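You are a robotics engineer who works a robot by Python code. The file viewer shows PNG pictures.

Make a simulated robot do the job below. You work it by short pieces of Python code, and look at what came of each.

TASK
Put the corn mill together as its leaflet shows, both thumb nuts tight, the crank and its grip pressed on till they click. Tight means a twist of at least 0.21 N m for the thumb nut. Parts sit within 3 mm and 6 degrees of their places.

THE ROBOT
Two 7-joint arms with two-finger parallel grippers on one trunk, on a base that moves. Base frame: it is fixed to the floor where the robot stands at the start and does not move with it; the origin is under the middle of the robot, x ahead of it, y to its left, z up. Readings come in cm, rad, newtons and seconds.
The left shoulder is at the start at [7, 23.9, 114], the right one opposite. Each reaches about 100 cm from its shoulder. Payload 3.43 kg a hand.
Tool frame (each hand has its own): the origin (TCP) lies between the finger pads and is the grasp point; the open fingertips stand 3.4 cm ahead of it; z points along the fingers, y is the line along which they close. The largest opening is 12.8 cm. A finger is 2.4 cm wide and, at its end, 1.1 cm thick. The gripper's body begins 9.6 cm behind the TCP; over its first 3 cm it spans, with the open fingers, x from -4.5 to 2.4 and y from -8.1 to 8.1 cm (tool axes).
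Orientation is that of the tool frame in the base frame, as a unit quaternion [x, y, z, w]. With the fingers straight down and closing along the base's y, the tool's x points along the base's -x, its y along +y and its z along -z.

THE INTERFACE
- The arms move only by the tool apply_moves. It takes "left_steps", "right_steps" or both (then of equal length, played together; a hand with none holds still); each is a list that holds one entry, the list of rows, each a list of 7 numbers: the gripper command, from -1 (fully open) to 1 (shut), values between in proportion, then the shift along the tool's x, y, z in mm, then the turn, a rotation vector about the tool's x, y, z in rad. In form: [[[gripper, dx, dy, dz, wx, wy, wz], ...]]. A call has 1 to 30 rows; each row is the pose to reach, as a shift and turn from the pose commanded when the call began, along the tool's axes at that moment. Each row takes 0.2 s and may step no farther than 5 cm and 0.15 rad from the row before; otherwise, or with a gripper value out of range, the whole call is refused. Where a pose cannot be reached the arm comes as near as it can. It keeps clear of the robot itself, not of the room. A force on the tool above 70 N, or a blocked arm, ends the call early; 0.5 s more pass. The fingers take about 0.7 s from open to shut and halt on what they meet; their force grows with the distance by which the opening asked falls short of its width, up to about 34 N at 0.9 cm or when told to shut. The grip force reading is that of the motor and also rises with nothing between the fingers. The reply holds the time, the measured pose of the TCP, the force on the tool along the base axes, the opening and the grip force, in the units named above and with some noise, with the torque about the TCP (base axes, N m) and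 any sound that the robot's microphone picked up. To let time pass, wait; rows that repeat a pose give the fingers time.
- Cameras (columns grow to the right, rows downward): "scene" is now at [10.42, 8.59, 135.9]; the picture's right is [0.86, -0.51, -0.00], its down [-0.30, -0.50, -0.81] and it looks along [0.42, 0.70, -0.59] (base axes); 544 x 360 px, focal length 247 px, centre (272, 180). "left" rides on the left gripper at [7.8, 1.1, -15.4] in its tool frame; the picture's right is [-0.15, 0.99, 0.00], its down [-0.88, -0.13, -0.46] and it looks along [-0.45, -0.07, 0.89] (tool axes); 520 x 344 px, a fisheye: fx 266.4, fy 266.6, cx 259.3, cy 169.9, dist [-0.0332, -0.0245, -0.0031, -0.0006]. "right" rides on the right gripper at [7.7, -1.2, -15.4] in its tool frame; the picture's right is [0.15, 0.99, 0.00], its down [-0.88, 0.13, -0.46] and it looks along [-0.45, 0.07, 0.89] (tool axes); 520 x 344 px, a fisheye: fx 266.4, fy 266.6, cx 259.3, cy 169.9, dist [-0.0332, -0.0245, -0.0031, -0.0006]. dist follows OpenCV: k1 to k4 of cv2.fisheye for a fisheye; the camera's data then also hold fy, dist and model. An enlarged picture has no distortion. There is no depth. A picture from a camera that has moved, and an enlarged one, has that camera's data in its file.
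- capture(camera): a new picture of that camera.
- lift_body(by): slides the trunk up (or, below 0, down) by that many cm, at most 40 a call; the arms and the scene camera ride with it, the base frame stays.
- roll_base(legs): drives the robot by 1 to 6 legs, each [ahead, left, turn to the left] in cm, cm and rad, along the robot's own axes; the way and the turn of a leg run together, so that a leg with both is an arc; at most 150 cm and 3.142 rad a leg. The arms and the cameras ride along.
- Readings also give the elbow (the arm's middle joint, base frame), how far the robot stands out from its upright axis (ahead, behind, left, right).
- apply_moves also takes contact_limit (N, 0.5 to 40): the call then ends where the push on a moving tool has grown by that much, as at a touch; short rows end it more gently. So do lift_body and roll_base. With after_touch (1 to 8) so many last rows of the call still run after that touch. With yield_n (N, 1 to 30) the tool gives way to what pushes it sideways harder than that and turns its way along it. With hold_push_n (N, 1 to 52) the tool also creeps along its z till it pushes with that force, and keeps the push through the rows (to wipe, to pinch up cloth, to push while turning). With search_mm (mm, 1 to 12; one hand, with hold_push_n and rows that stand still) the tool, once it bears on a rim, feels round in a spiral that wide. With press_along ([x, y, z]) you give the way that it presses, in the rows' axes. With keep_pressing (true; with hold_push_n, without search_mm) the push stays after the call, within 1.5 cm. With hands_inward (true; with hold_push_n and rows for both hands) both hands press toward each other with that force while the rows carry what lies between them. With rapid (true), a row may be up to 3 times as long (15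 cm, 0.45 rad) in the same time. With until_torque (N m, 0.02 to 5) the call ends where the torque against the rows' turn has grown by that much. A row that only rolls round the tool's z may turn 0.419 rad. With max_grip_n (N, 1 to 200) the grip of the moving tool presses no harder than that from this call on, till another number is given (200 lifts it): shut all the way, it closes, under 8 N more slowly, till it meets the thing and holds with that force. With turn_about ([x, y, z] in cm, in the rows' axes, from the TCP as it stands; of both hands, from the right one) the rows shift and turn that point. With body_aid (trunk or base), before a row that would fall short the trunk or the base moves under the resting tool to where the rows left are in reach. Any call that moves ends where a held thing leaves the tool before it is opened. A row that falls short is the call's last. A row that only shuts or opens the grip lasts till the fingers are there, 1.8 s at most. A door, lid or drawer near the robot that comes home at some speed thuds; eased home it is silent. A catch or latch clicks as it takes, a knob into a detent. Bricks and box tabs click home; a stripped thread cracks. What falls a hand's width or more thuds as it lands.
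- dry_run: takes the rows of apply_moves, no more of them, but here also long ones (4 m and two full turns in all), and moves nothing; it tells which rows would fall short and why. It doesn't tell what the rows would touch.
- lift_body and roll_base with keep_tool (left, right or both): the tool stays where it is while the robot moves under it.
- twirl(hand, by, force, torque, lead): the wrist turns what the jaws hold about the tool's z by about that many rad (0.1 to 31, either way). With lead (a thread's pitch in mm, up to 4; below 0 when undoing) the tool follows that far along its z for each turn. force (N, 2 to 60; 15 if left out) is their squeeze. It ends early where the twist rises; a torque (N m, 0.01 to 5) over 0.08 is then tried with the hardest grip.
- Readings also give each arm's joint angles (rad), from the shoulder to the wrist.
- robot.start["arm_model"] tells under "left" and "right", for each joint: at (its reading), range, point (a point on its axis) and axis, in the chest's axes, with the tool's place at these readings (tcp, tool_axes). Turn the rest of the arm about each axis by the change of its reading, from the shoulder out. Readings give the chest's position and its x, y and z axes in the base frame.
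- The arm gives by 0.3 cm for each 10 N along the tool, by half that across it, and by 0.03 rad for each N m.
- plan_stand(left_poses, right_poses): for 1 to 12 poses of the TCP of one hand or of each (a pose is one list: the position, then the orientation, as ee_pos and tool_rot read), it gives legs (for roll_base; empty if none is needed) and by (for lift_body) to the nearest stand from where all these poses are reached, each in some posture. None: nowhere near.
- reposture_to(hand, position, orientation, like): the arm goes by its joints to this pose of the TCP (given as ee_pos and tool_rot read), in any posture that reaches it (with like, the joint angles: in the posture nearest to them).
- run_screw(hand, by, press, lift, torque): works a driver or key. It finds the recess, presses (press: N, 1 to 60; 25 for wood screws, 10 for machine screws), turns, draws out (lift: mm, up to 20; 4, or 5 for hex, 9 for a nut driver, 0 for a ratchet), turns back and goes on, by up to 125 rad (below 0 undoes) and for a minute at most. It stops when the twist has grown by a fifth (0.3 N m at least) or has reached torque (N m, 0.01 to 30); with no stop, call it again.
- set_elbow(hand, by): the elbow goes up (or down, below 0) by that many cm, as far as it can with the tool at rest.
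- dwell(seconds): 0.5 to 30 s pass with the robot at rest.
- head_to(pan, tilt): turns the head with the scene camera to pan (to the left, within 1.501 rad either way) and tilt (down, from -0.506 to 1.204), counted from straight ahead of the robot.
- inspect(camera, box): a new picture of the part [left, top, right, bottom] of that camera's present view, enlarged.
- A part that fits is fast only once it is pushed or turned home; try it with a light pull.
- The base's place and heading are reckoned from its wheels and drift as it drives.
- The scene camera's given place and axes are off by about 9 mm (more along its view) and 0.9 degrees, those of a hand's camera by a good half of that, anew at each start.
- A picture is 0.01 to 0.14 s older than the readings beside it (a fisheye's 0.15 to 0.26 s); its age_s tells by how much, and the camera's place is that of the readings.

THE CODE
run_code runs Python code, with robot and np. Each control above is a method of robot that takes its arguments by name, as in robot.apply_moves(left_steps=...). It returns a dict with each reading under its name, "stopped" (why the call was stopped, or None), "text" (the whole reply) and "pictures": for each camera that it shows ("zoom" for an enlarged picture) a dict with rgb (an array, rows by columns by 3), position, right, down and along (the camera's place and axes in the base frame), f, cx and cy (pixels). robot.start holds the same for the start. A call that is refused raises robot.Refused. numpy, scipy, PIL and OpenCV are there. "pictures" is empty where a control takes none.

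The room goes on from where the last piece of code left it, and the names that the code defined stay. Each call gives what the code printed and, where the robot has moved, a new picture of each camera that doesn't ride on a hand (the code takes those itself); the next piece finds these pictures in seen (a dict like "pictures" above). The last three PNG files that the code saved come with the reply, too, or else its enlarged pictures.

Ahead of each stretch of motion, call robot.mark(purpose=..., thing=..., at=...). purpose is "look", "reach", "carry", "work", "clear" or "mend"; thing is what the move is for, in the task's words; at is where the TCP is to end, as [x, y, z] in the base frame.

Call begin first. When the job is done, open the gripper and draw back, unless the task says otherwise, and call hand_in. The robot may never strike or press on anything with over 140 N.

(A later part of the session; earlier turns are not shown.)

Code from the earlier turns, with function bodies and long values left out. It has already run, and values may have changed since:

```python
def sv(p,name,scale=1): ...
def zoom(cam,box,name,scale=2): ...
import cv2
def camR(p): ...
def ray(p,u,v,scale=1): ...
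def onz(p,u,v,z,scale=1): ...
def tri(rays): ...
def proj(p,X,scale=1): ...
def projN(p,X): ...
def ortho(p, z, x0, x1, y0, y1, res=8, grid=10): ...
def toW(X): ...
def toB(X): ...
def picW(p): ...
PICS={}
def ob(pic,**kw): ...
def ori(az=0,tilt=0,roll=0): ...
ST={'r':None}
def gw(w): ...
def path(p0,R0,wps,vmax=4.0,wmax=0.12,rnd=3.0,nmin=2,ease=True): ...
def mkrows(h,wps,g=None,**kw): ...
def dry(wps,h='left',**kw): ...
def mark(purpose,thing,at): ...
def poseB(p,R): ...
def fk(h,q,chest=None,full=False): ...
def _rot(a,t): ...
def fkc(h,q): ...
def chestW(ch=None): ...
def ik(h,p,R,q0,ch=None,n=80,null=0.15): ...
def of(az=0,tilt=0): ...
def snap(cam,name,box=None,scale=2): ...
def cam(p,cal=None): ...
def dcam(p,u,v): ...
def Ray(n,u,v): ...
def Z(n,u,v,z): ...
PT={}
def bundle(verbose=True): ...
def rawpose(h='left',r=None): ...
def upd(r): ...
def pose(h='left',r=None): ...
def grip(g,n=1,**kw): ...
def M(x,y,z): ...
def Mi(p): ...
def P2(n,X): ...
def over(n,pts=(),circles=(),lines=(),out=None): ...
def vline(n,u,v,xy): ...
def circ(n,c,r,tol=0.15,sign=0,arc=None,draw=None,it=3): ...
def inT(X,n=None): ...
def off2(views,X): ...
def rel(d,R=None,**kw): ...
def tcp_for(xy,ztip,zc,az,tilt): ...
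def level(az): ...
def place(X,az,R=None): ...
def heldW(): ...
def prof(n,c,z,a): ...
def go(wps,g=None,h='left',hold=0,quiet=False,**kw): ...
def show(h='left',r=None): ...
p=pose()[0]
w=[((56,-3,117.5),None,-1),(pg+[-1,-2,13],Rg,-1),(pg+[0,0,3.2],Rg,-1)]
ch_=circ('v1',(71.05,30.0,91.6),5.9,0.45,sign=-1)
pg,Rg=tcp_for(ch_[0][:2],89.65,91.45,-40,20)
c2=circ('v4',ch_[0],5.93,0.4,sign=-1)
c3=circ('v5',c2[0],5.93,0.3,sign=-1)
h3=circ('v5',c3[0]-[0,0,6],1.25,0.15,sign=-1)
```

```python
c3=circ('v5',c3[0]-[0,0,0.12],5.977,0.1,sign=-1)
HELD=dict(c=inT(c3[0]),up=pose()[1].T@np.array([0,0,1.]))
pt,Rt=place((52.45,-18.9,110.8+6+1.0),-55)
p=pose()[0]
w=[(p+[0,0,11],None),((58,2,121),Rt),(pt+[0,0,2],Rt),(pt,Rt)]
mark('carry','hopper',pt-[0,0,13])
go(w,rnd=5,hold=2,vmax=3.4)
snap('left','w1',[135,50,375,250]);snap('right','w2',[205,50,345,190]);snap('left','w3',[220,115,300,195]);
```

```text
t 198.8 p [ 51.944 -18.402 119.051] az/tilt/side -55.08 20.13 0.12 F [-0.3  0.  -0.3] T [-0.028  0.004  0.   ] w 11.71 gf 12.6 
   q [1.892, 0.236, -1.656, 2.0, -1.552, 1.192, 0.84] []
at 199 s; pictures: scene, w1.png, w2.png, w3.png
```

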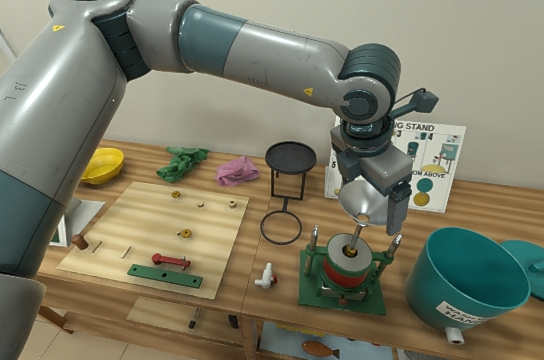

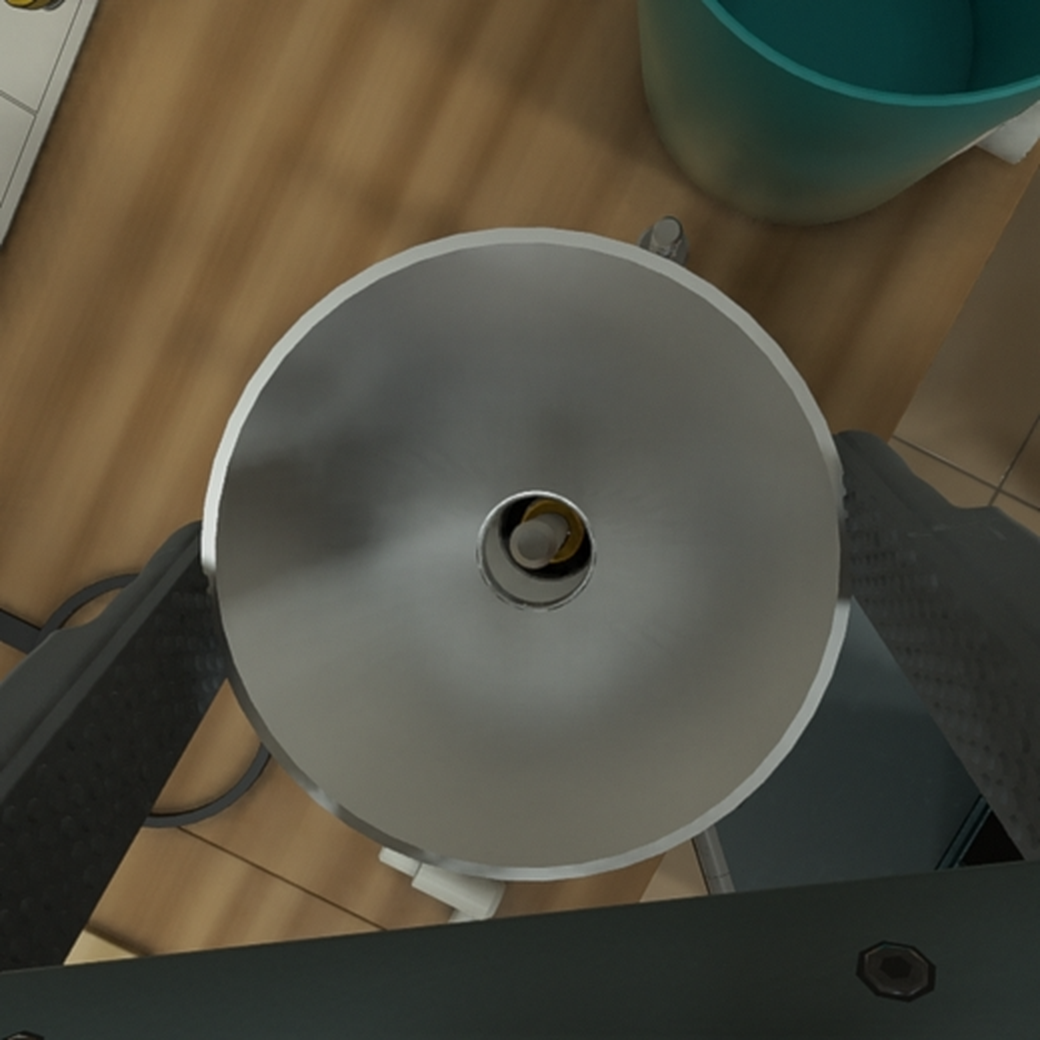

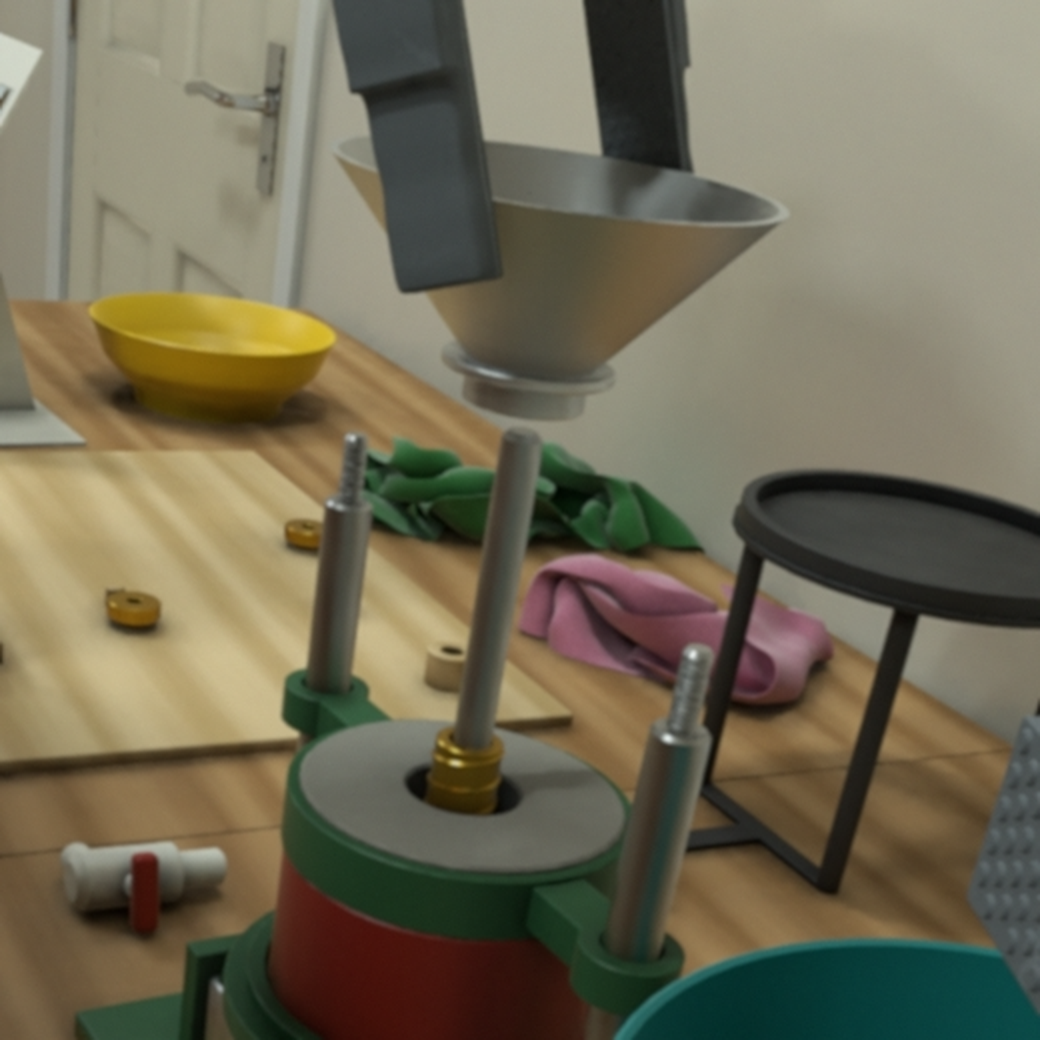

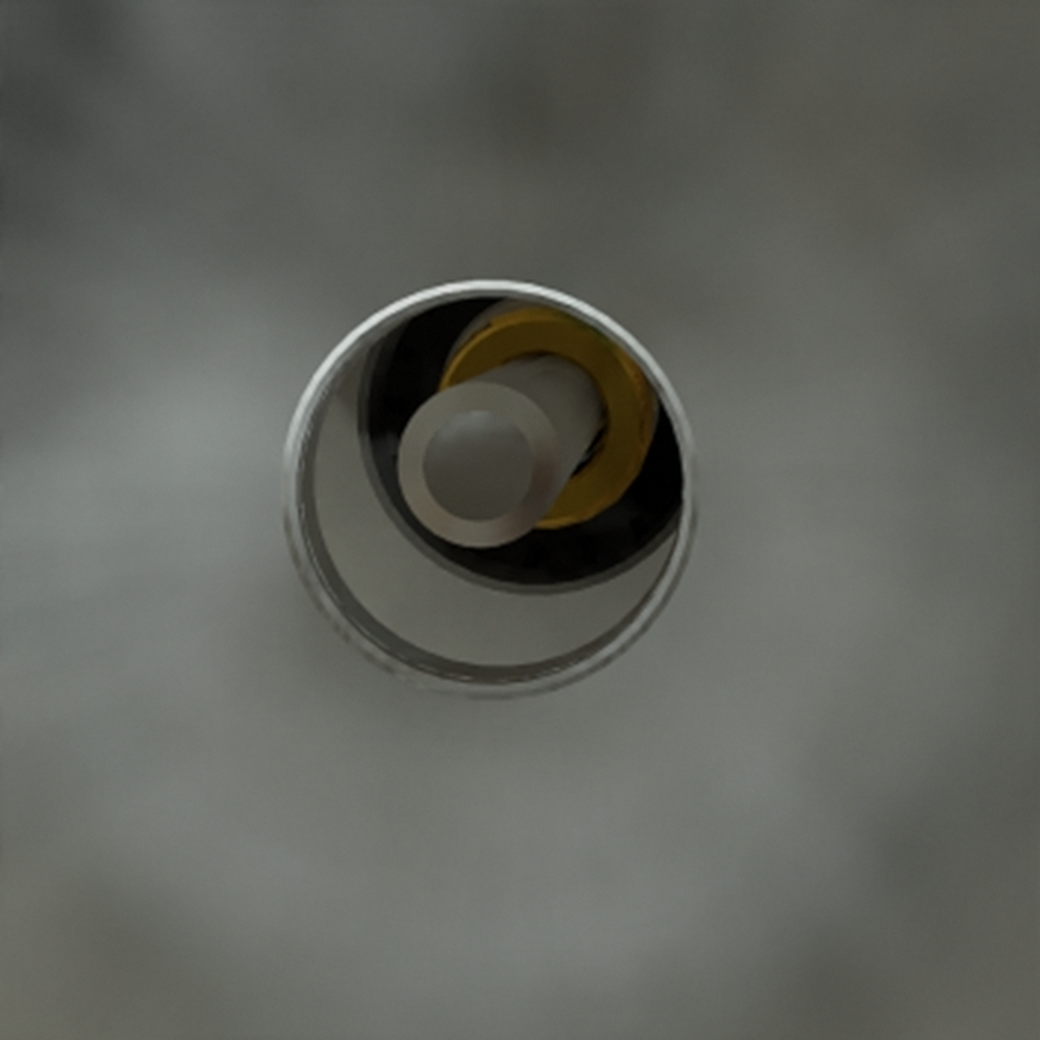

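```python
zt=heldW()[2];b=circ('w3',Z('w3',498,481,zt-6),1.3,0.05);s=Z('w3',477,465,110.8);wm=Z('w3',546,416,101.5);print(heldW(),b,s,wm)
d=(s+wm)/2-b[0];d[2]=0;print(d);p=pose()[0]
go([(p+d+[0,0,-1],None),(p+d+[0,0,108.1-zt],None)],vmax=1.4,rnd=0,hold=2)
snap('left','w4',[220,115,300,195]);snap('right','w5',[235,115,305,185]);snap('scene','w6',[320,215,390,275]);
```

```text
[ 52.306 -18.887 117.591] (array([ 52.384, -18.916, 111.591]), 1.314, 97) [ 52.588 -18.872 110.8  ] [ 52.511 -18.954 101.5  ]
[0.165 0.003 0.   ]
t 201.2 p [ 51.938 -18.447 109.569] az/tilt/side -55.05 20.10 -0.04 F [-0.  -0.3 -1. ] T [ 0.048 -0.014  0.   ] w 11.71 gf 13.0 
   q [1.754, 0.218, -1.773, 2.028, -1.765, 1.121, 0.916] []
at 201 s; pictures: scene, w4.png, w5.png, w6.png
```

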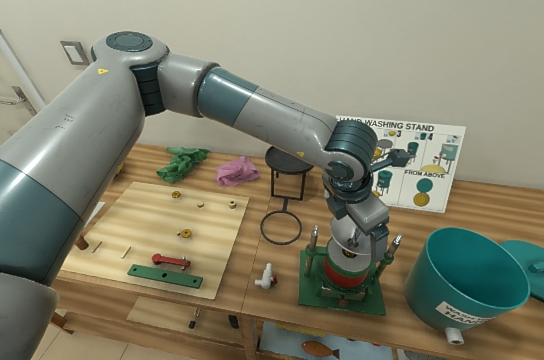

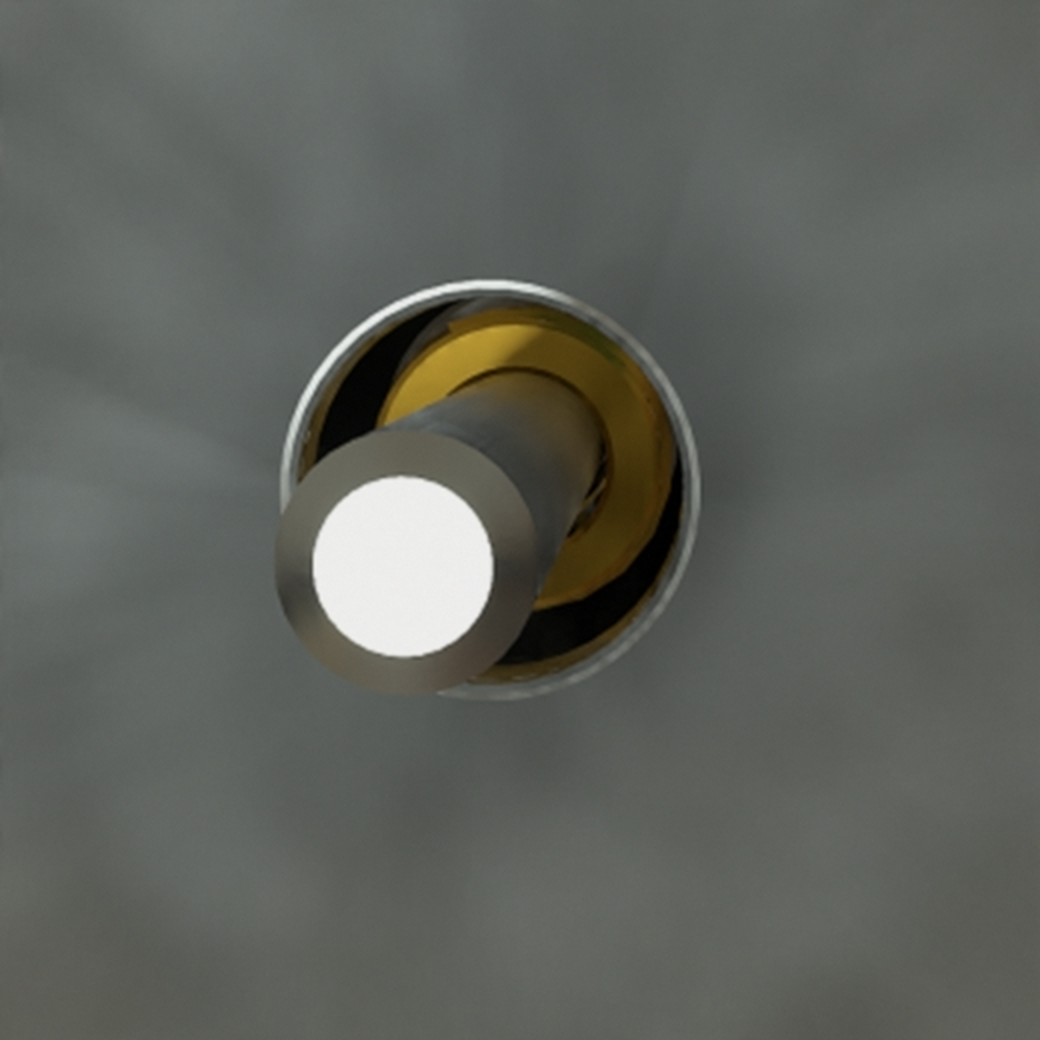

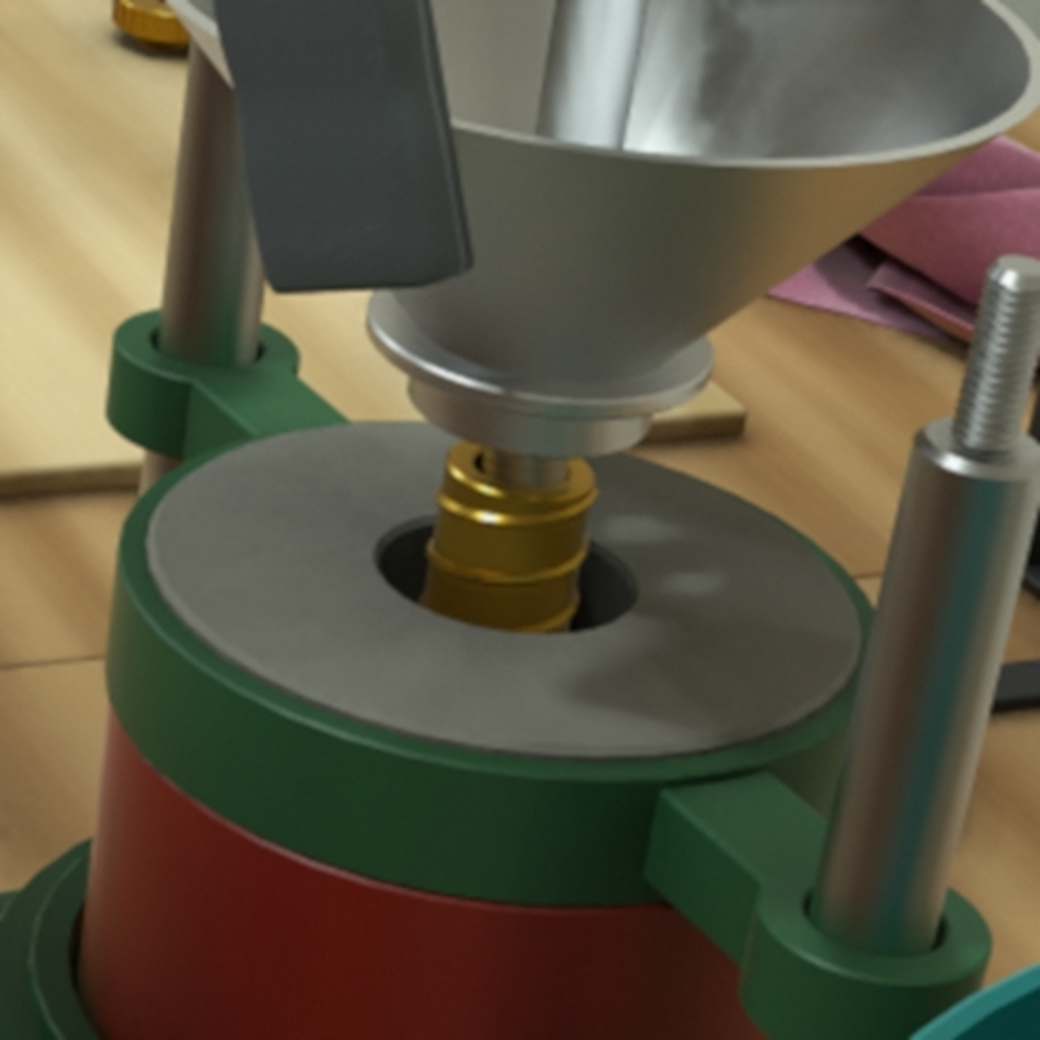

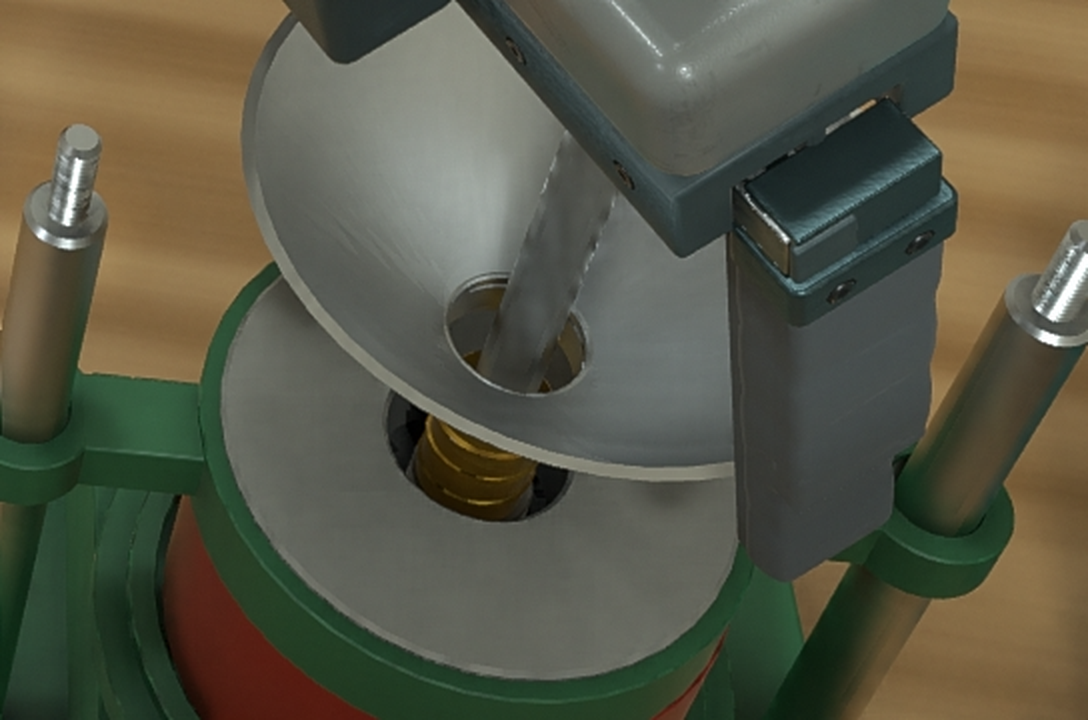

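```python
zt=heldW()[2];b=Z('w4',498,481,zt-6);wm=Z('w4',518,465,101.5);d=wm-b;d[2]=0;print(d,Z('w4',403,566,110.8)-b)
print('spout-eye',off2([('w5',(528,412),(506,573))],PT['hub'])[1:],'worm-eye',off2([('w5',(522,468),(506,573)),('v2',(518,290),(508,320))],PT['hub'])[:2])
p=pose()[0]
go([(p+d+[0,0,-0.2],None),(p+d+[0,0,105.95-zt],None)],vmax=0.3,rnd=0,ease=False,contact_limit=2.5)
snap('left','w7',[220,115,300,195]);snap('right','w8',[235,115,305,185]);
```

```text
[-0.061 -0.125  0.   ] [-0.002 -0.095  8.692]
spout-eye (array([0.07]), array([[-0.855,  0.518]])) worm-eye (array([0.003, 0.049]), array([0.023, 0.047]))
t 203.2 p [ 51.914 -18.571 107.52 ] az/tilt/side -55.04 20.15 0.11 F [-0.1  0.3 -1.6] T [ 0.008 -0.044 -0.04 ] w 11.71 gf 12.6 
   q [1.719, 0.211, -1.794, 2.028, -1.815, 1.112, 0.934] []
at 203 s; pictures: scene, w7.png, w8.png
```

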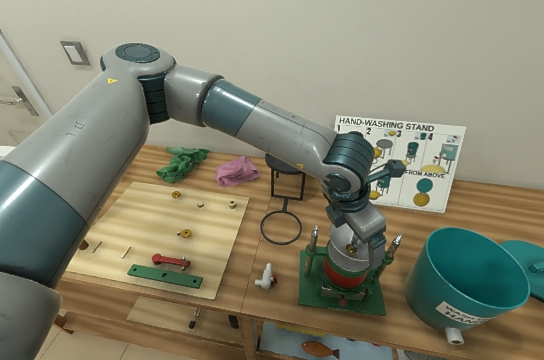

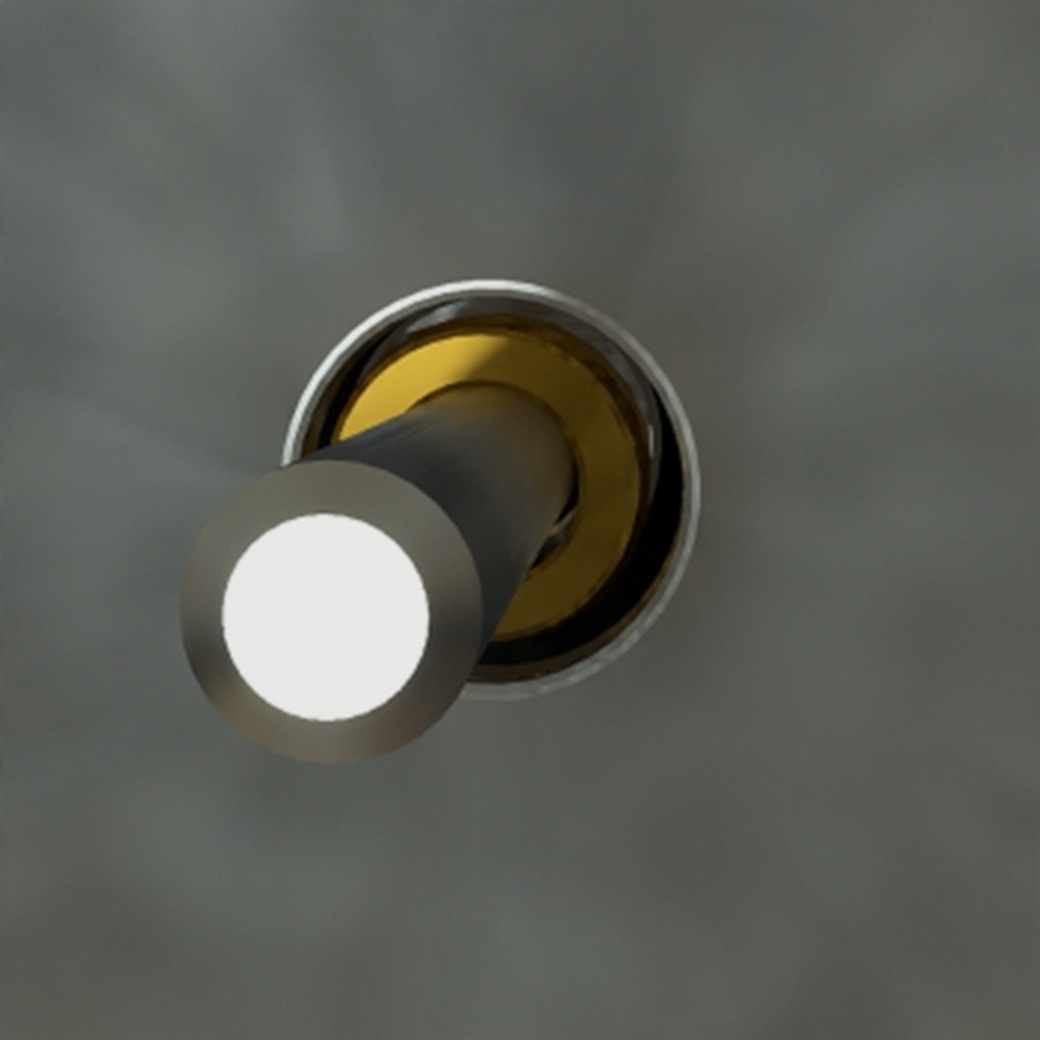

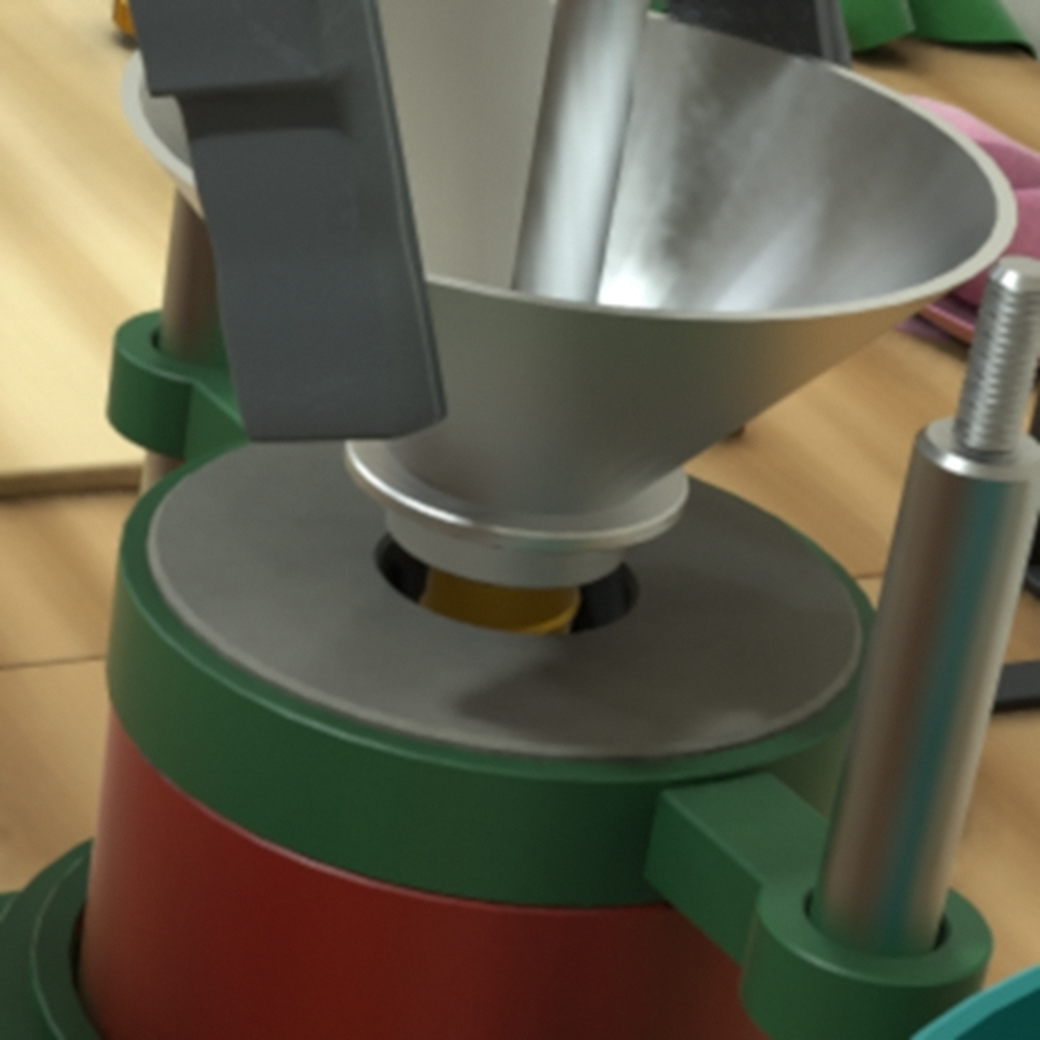

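```python
p=pose()[0];d=np.array([0.065,-0.055,0])
go([(p+d+[0,0,-0.1],None),(p+d+[0,0,-2.0],None)],vmax=0.15,rnd=0,ease=False,contact_limit=3)
print(heldW())
snap('right','w9',[235,115,305,185]);snap('left','w10',[135,50,375,250]);
```

```text
t 204.9 p [ 51.969 -18.531 106.987] az/tilt/side -55.00 19.96 0.13 F [-0.1  0.4  0. ] T [ 0.02 -0.01 -0.02] w 11.71 gf 13.3 
   q [1.712, 0.209, -1.798, 2.023, -1.822, 1.11, 0.932] ["stopped in row 6 (left hand): the force on the tool changed by as much as was asked; the commanded pose now lies on the row's line, as far along as the tool got"]
[ 52.33  -19.012 105.526]
at 205 s; pictures: scene, w9.png, w10.png
```

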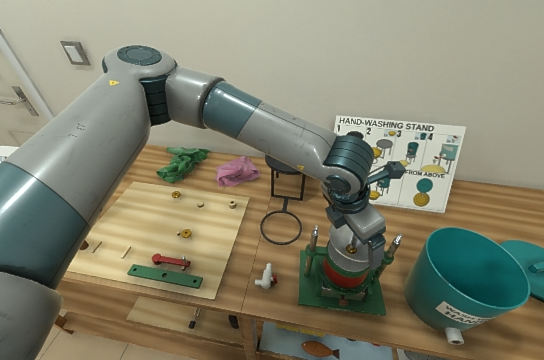

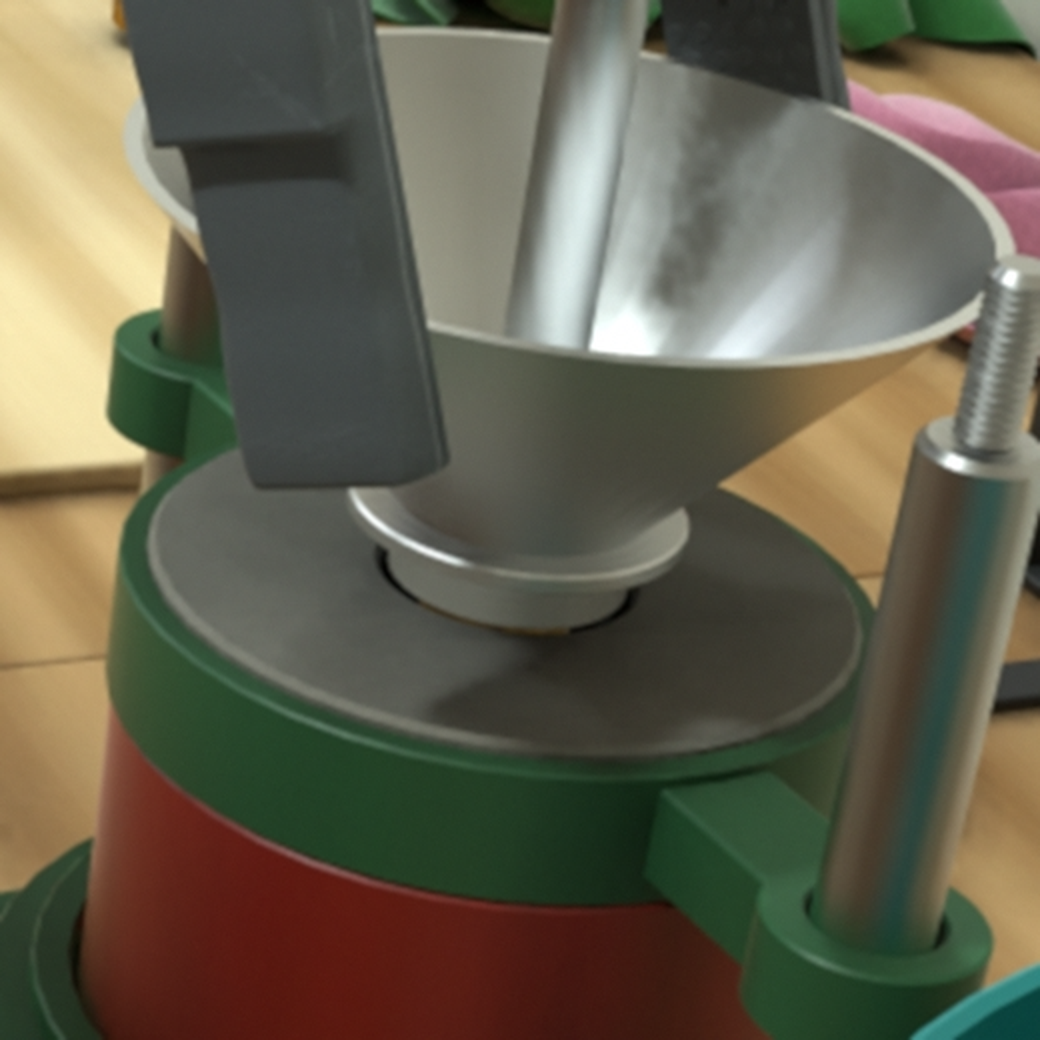

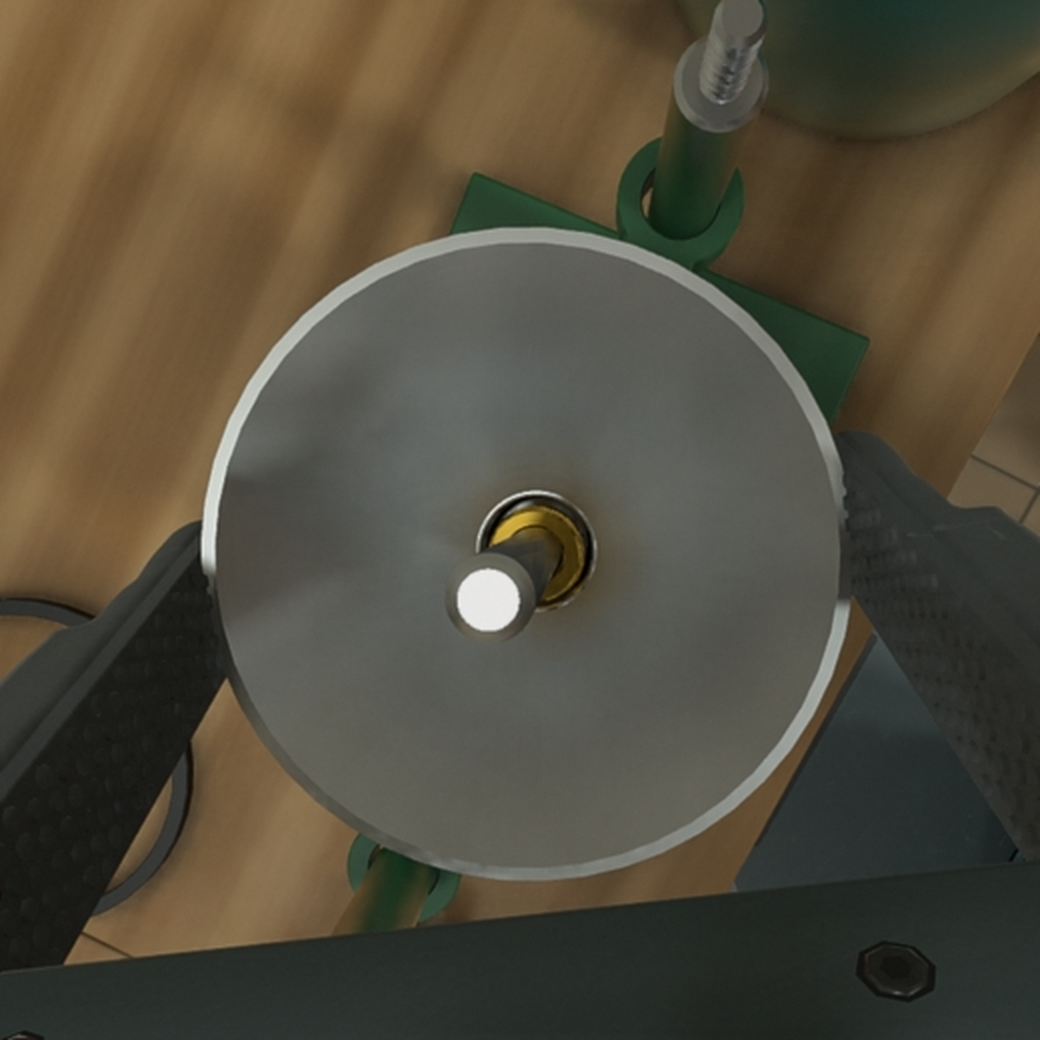

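```python
snap('right','w11',[252,138,286,172]);snap('left','w12',[235,130,280,175]);
print(PICS['w11']['f'],PICS['w9']['f'])
```

```text
1939.9 1932.3
at 205 s; pictures: w11.png, w12.png
```

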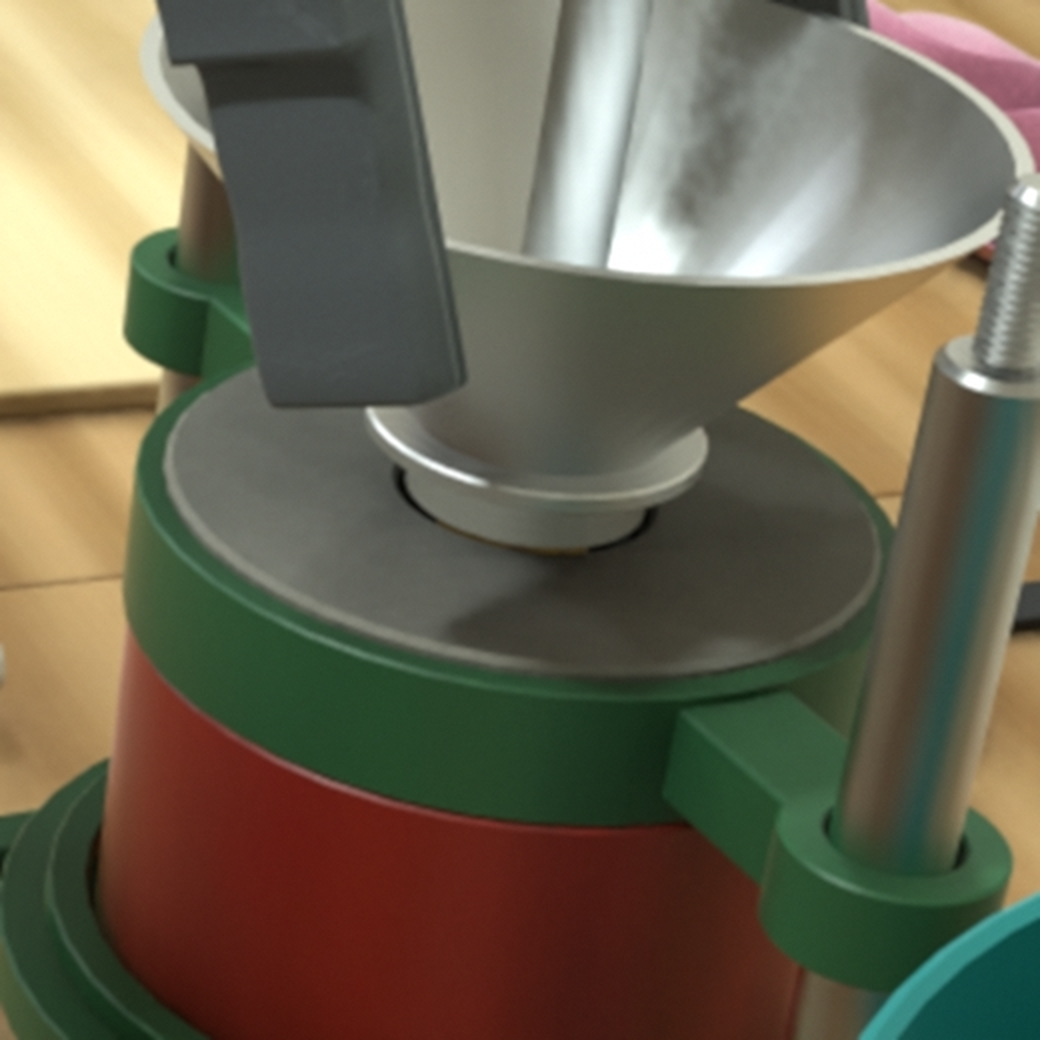

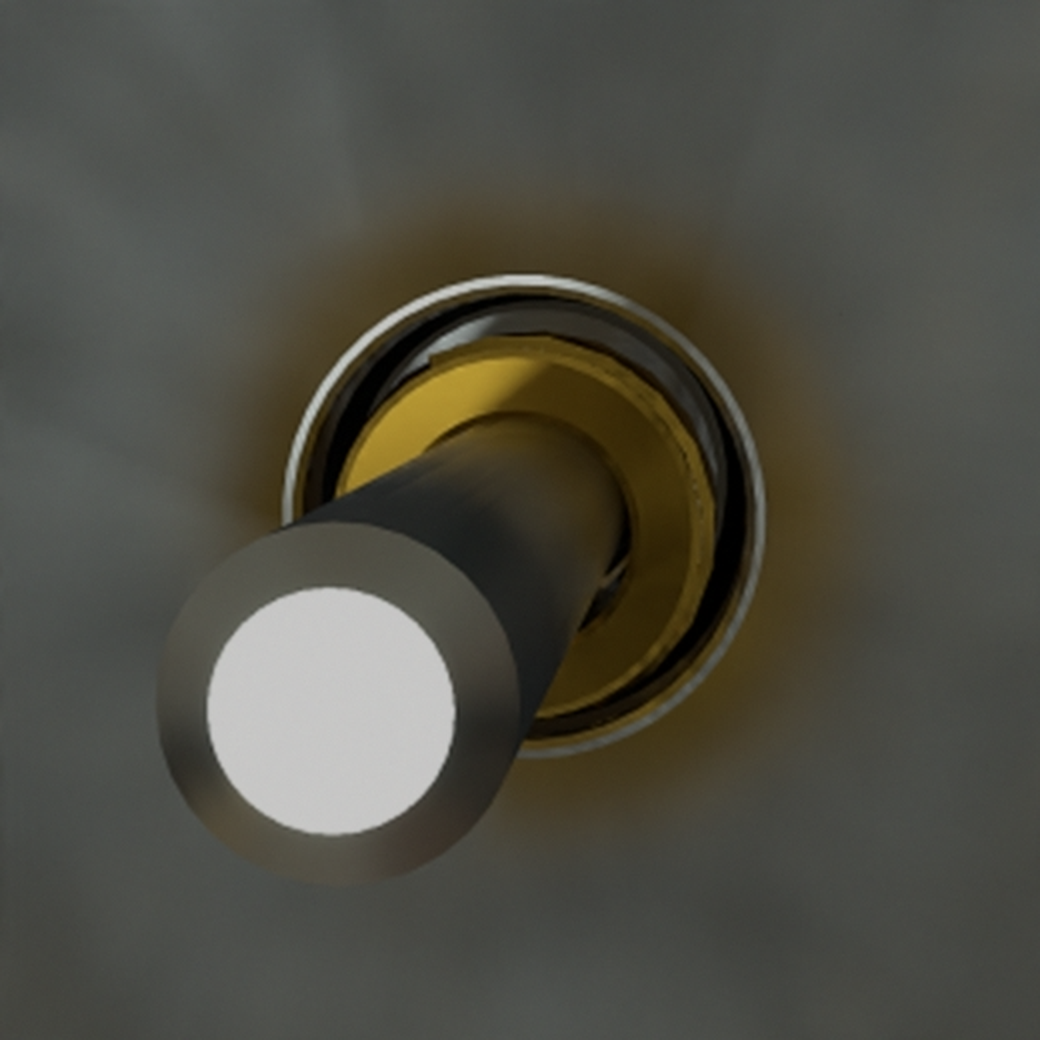

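```python
zt=heldW()[2]
th_=circ('w12',Z('w12',525,516,zt-4.9),1.42,0.04,sign=-1,arc=(200,440));wm=circ('w12',Z('w12',521,535,101.5),1.0,0.04,sign=-1,arc=(200,400));print(th_,wm,'spout-worm',th_[0]-wm[0], Z('w12',525,516,zt-4.9)-Z('w12',521,535,101.5))
e3=circ('w3',Z('w3',549,409,99.55),1.78,0.05,sign=1,arc=(40,190));w3_=circ('w3',Z('w3',546,416,101.5),1.0,0.05,sign=-1,arc=(130,370));print('w3',e3,w3_,'eye-worm',e3[0]-w3_[0])
over('w3',circles=[e3[:2],w3_[:2]])
ev=circ('v2',Z('v2',508,320,99.55),1.78,0.1,sign=1);wv=circ('v2',Z('v2',518,290,101.5),1.0,0.1);print('v2',ev,wv)
o=cam('v2')[0];print('lateral eye-worm',(np.arctan2(*(ev[0]-o)[[1,0]])-np.arctan2(*(wv[0]-o)[[1,0]]))*38)
over('v2',circles=[ev[:2],wv[:2]])
```

```text
(array([ 52.384, -19.001, 100.626]), 1.409, 113) (array([ 52.291, -18.89 , 101.5  ]), 1.099, 95) spout-worm [ 0.093 -0.111 -0.874] [ 0.051 -0.036 -0.874]
w3 (array([ 52.473, -18.673,  99.55 ]), 1.571, 89) (array([ 52.53 , -18.868, 101.5  ]), 1.07, 100) eye-worm [-0.058  0.195 -1.95 ]
v2 (array([ 52.653, -18.865,  99.55 ]), 1.842, 70) (array([ 52.393, -18.807, 101.5  ]), 1.049, 88)
lateral eye-worm 0.030496264269712414
at 205 s; pictures: w3.png, v2.png
```

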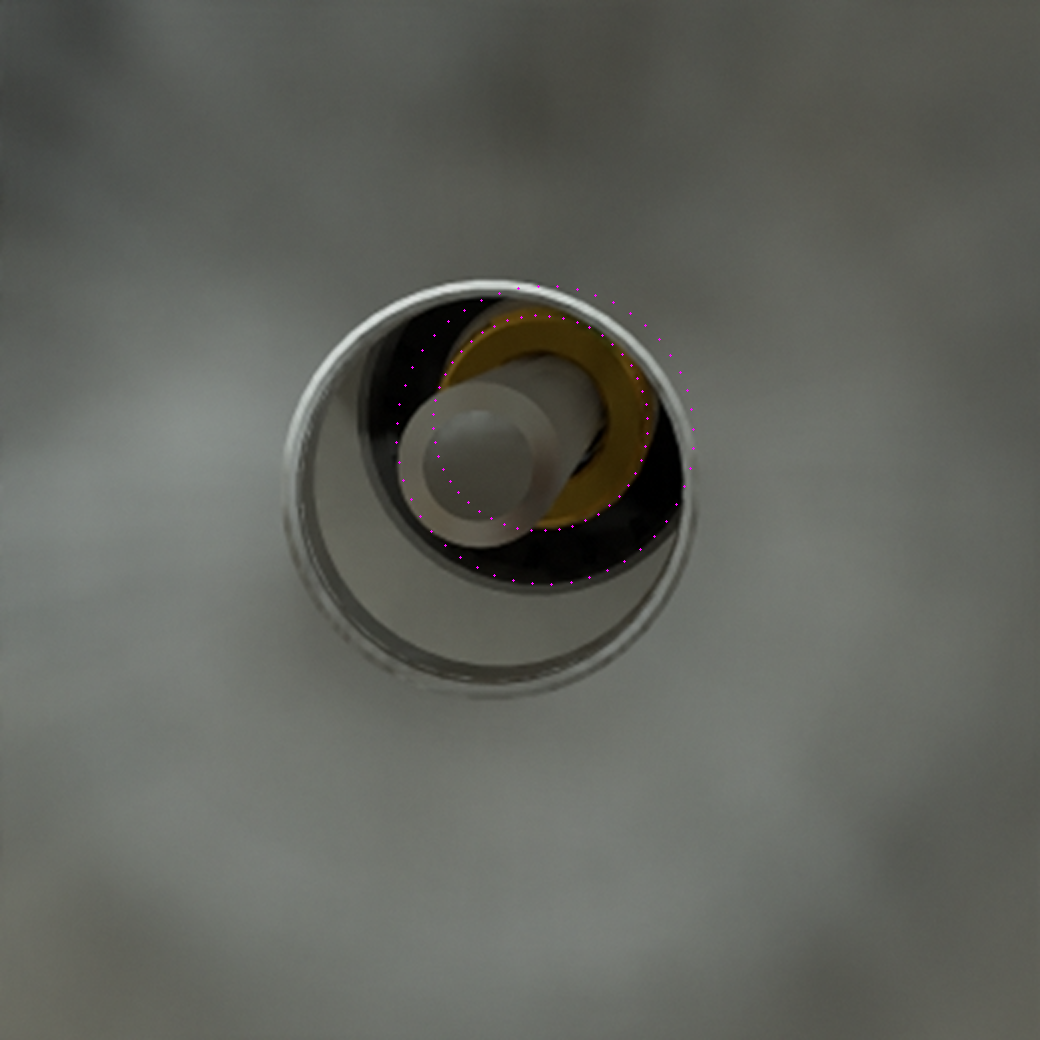

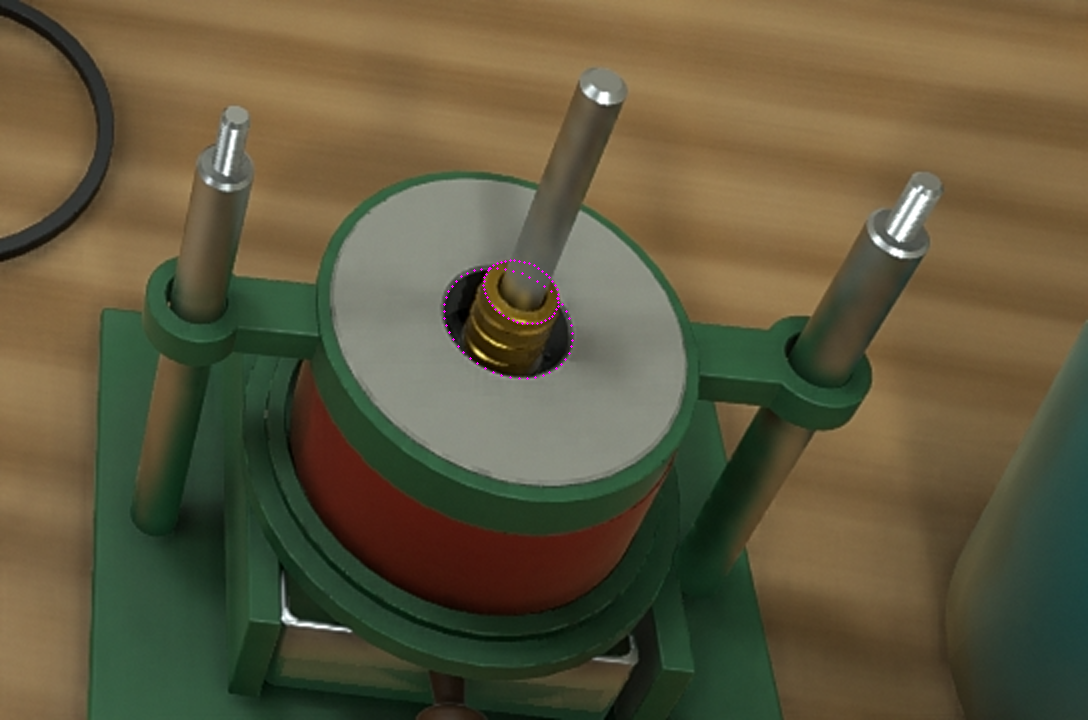

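```python
snap('scene','x1',[300,212,410,300],0);snap('scene','x2',[325,225,385,270])
def bear(n,X): o=cam(n)[0];return np.arctan2(X[1]-o[1],X[0]-o[0])*38.2
st=circ('v2',(52.55,-18.85,99.6),5.05,0.2,sign=-1);ey=circ('v2',st[0],1.78,0.1,sign=1);print(st,ey)
g0=cv2.cvtColor(PICS['v2']['rgb'],cv2.COLOR_RGB2GRAY).astype(np.float32);g1=cv2.cvtColor(PICS['x1']['rgb'],cv2.COLOR_RGB2GRAY).astype(np.float32)
sh=cv2.phaseCorrelate(g0[115:195,60:140].copy(),g1[115:195,60:140].copy(),cv2.createHanningWindow((80,80),cv2.CV_32F))[0];print('shift',sh)
ref0=bear('v2',Z('v2',195,310,99.2));ref1=bear('x1',Z('x1',195+2*sh[0],310+2*sh[1],99.2))
rim=circ('x1',(52.5,-18.85,105.6),5.97,0.3,sign=-1,arc=(50,215));print(rim)
print('stone',bear('v2',st[0])-ref0,'eye',bear('v2',ey[0])-ref0,'rim',bear('x1',rim[0])-ref1,'ref1',ref1)
over('x1',circles=[rim[:2]]);over('v2',circles=[st[:2],ey[:2]])
```

```text
(array([ 52.592, -18.789,  99.6  ]), 5.099, 130) (array([ 52.582, -18.787,  99.6  ]), 1.792, 98)
shift (-3.236909836915693, 1.540199765232451)
(array([ 52.45, -18.91, 105.6 ]), 5.99, 86)
stone -8.88165287623828 eye -8.88323308772524 rim -9.090464004780248 ref1 -3.586790830535698
at 205 s; pictures: x2.png, x1.png, v2.png
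```

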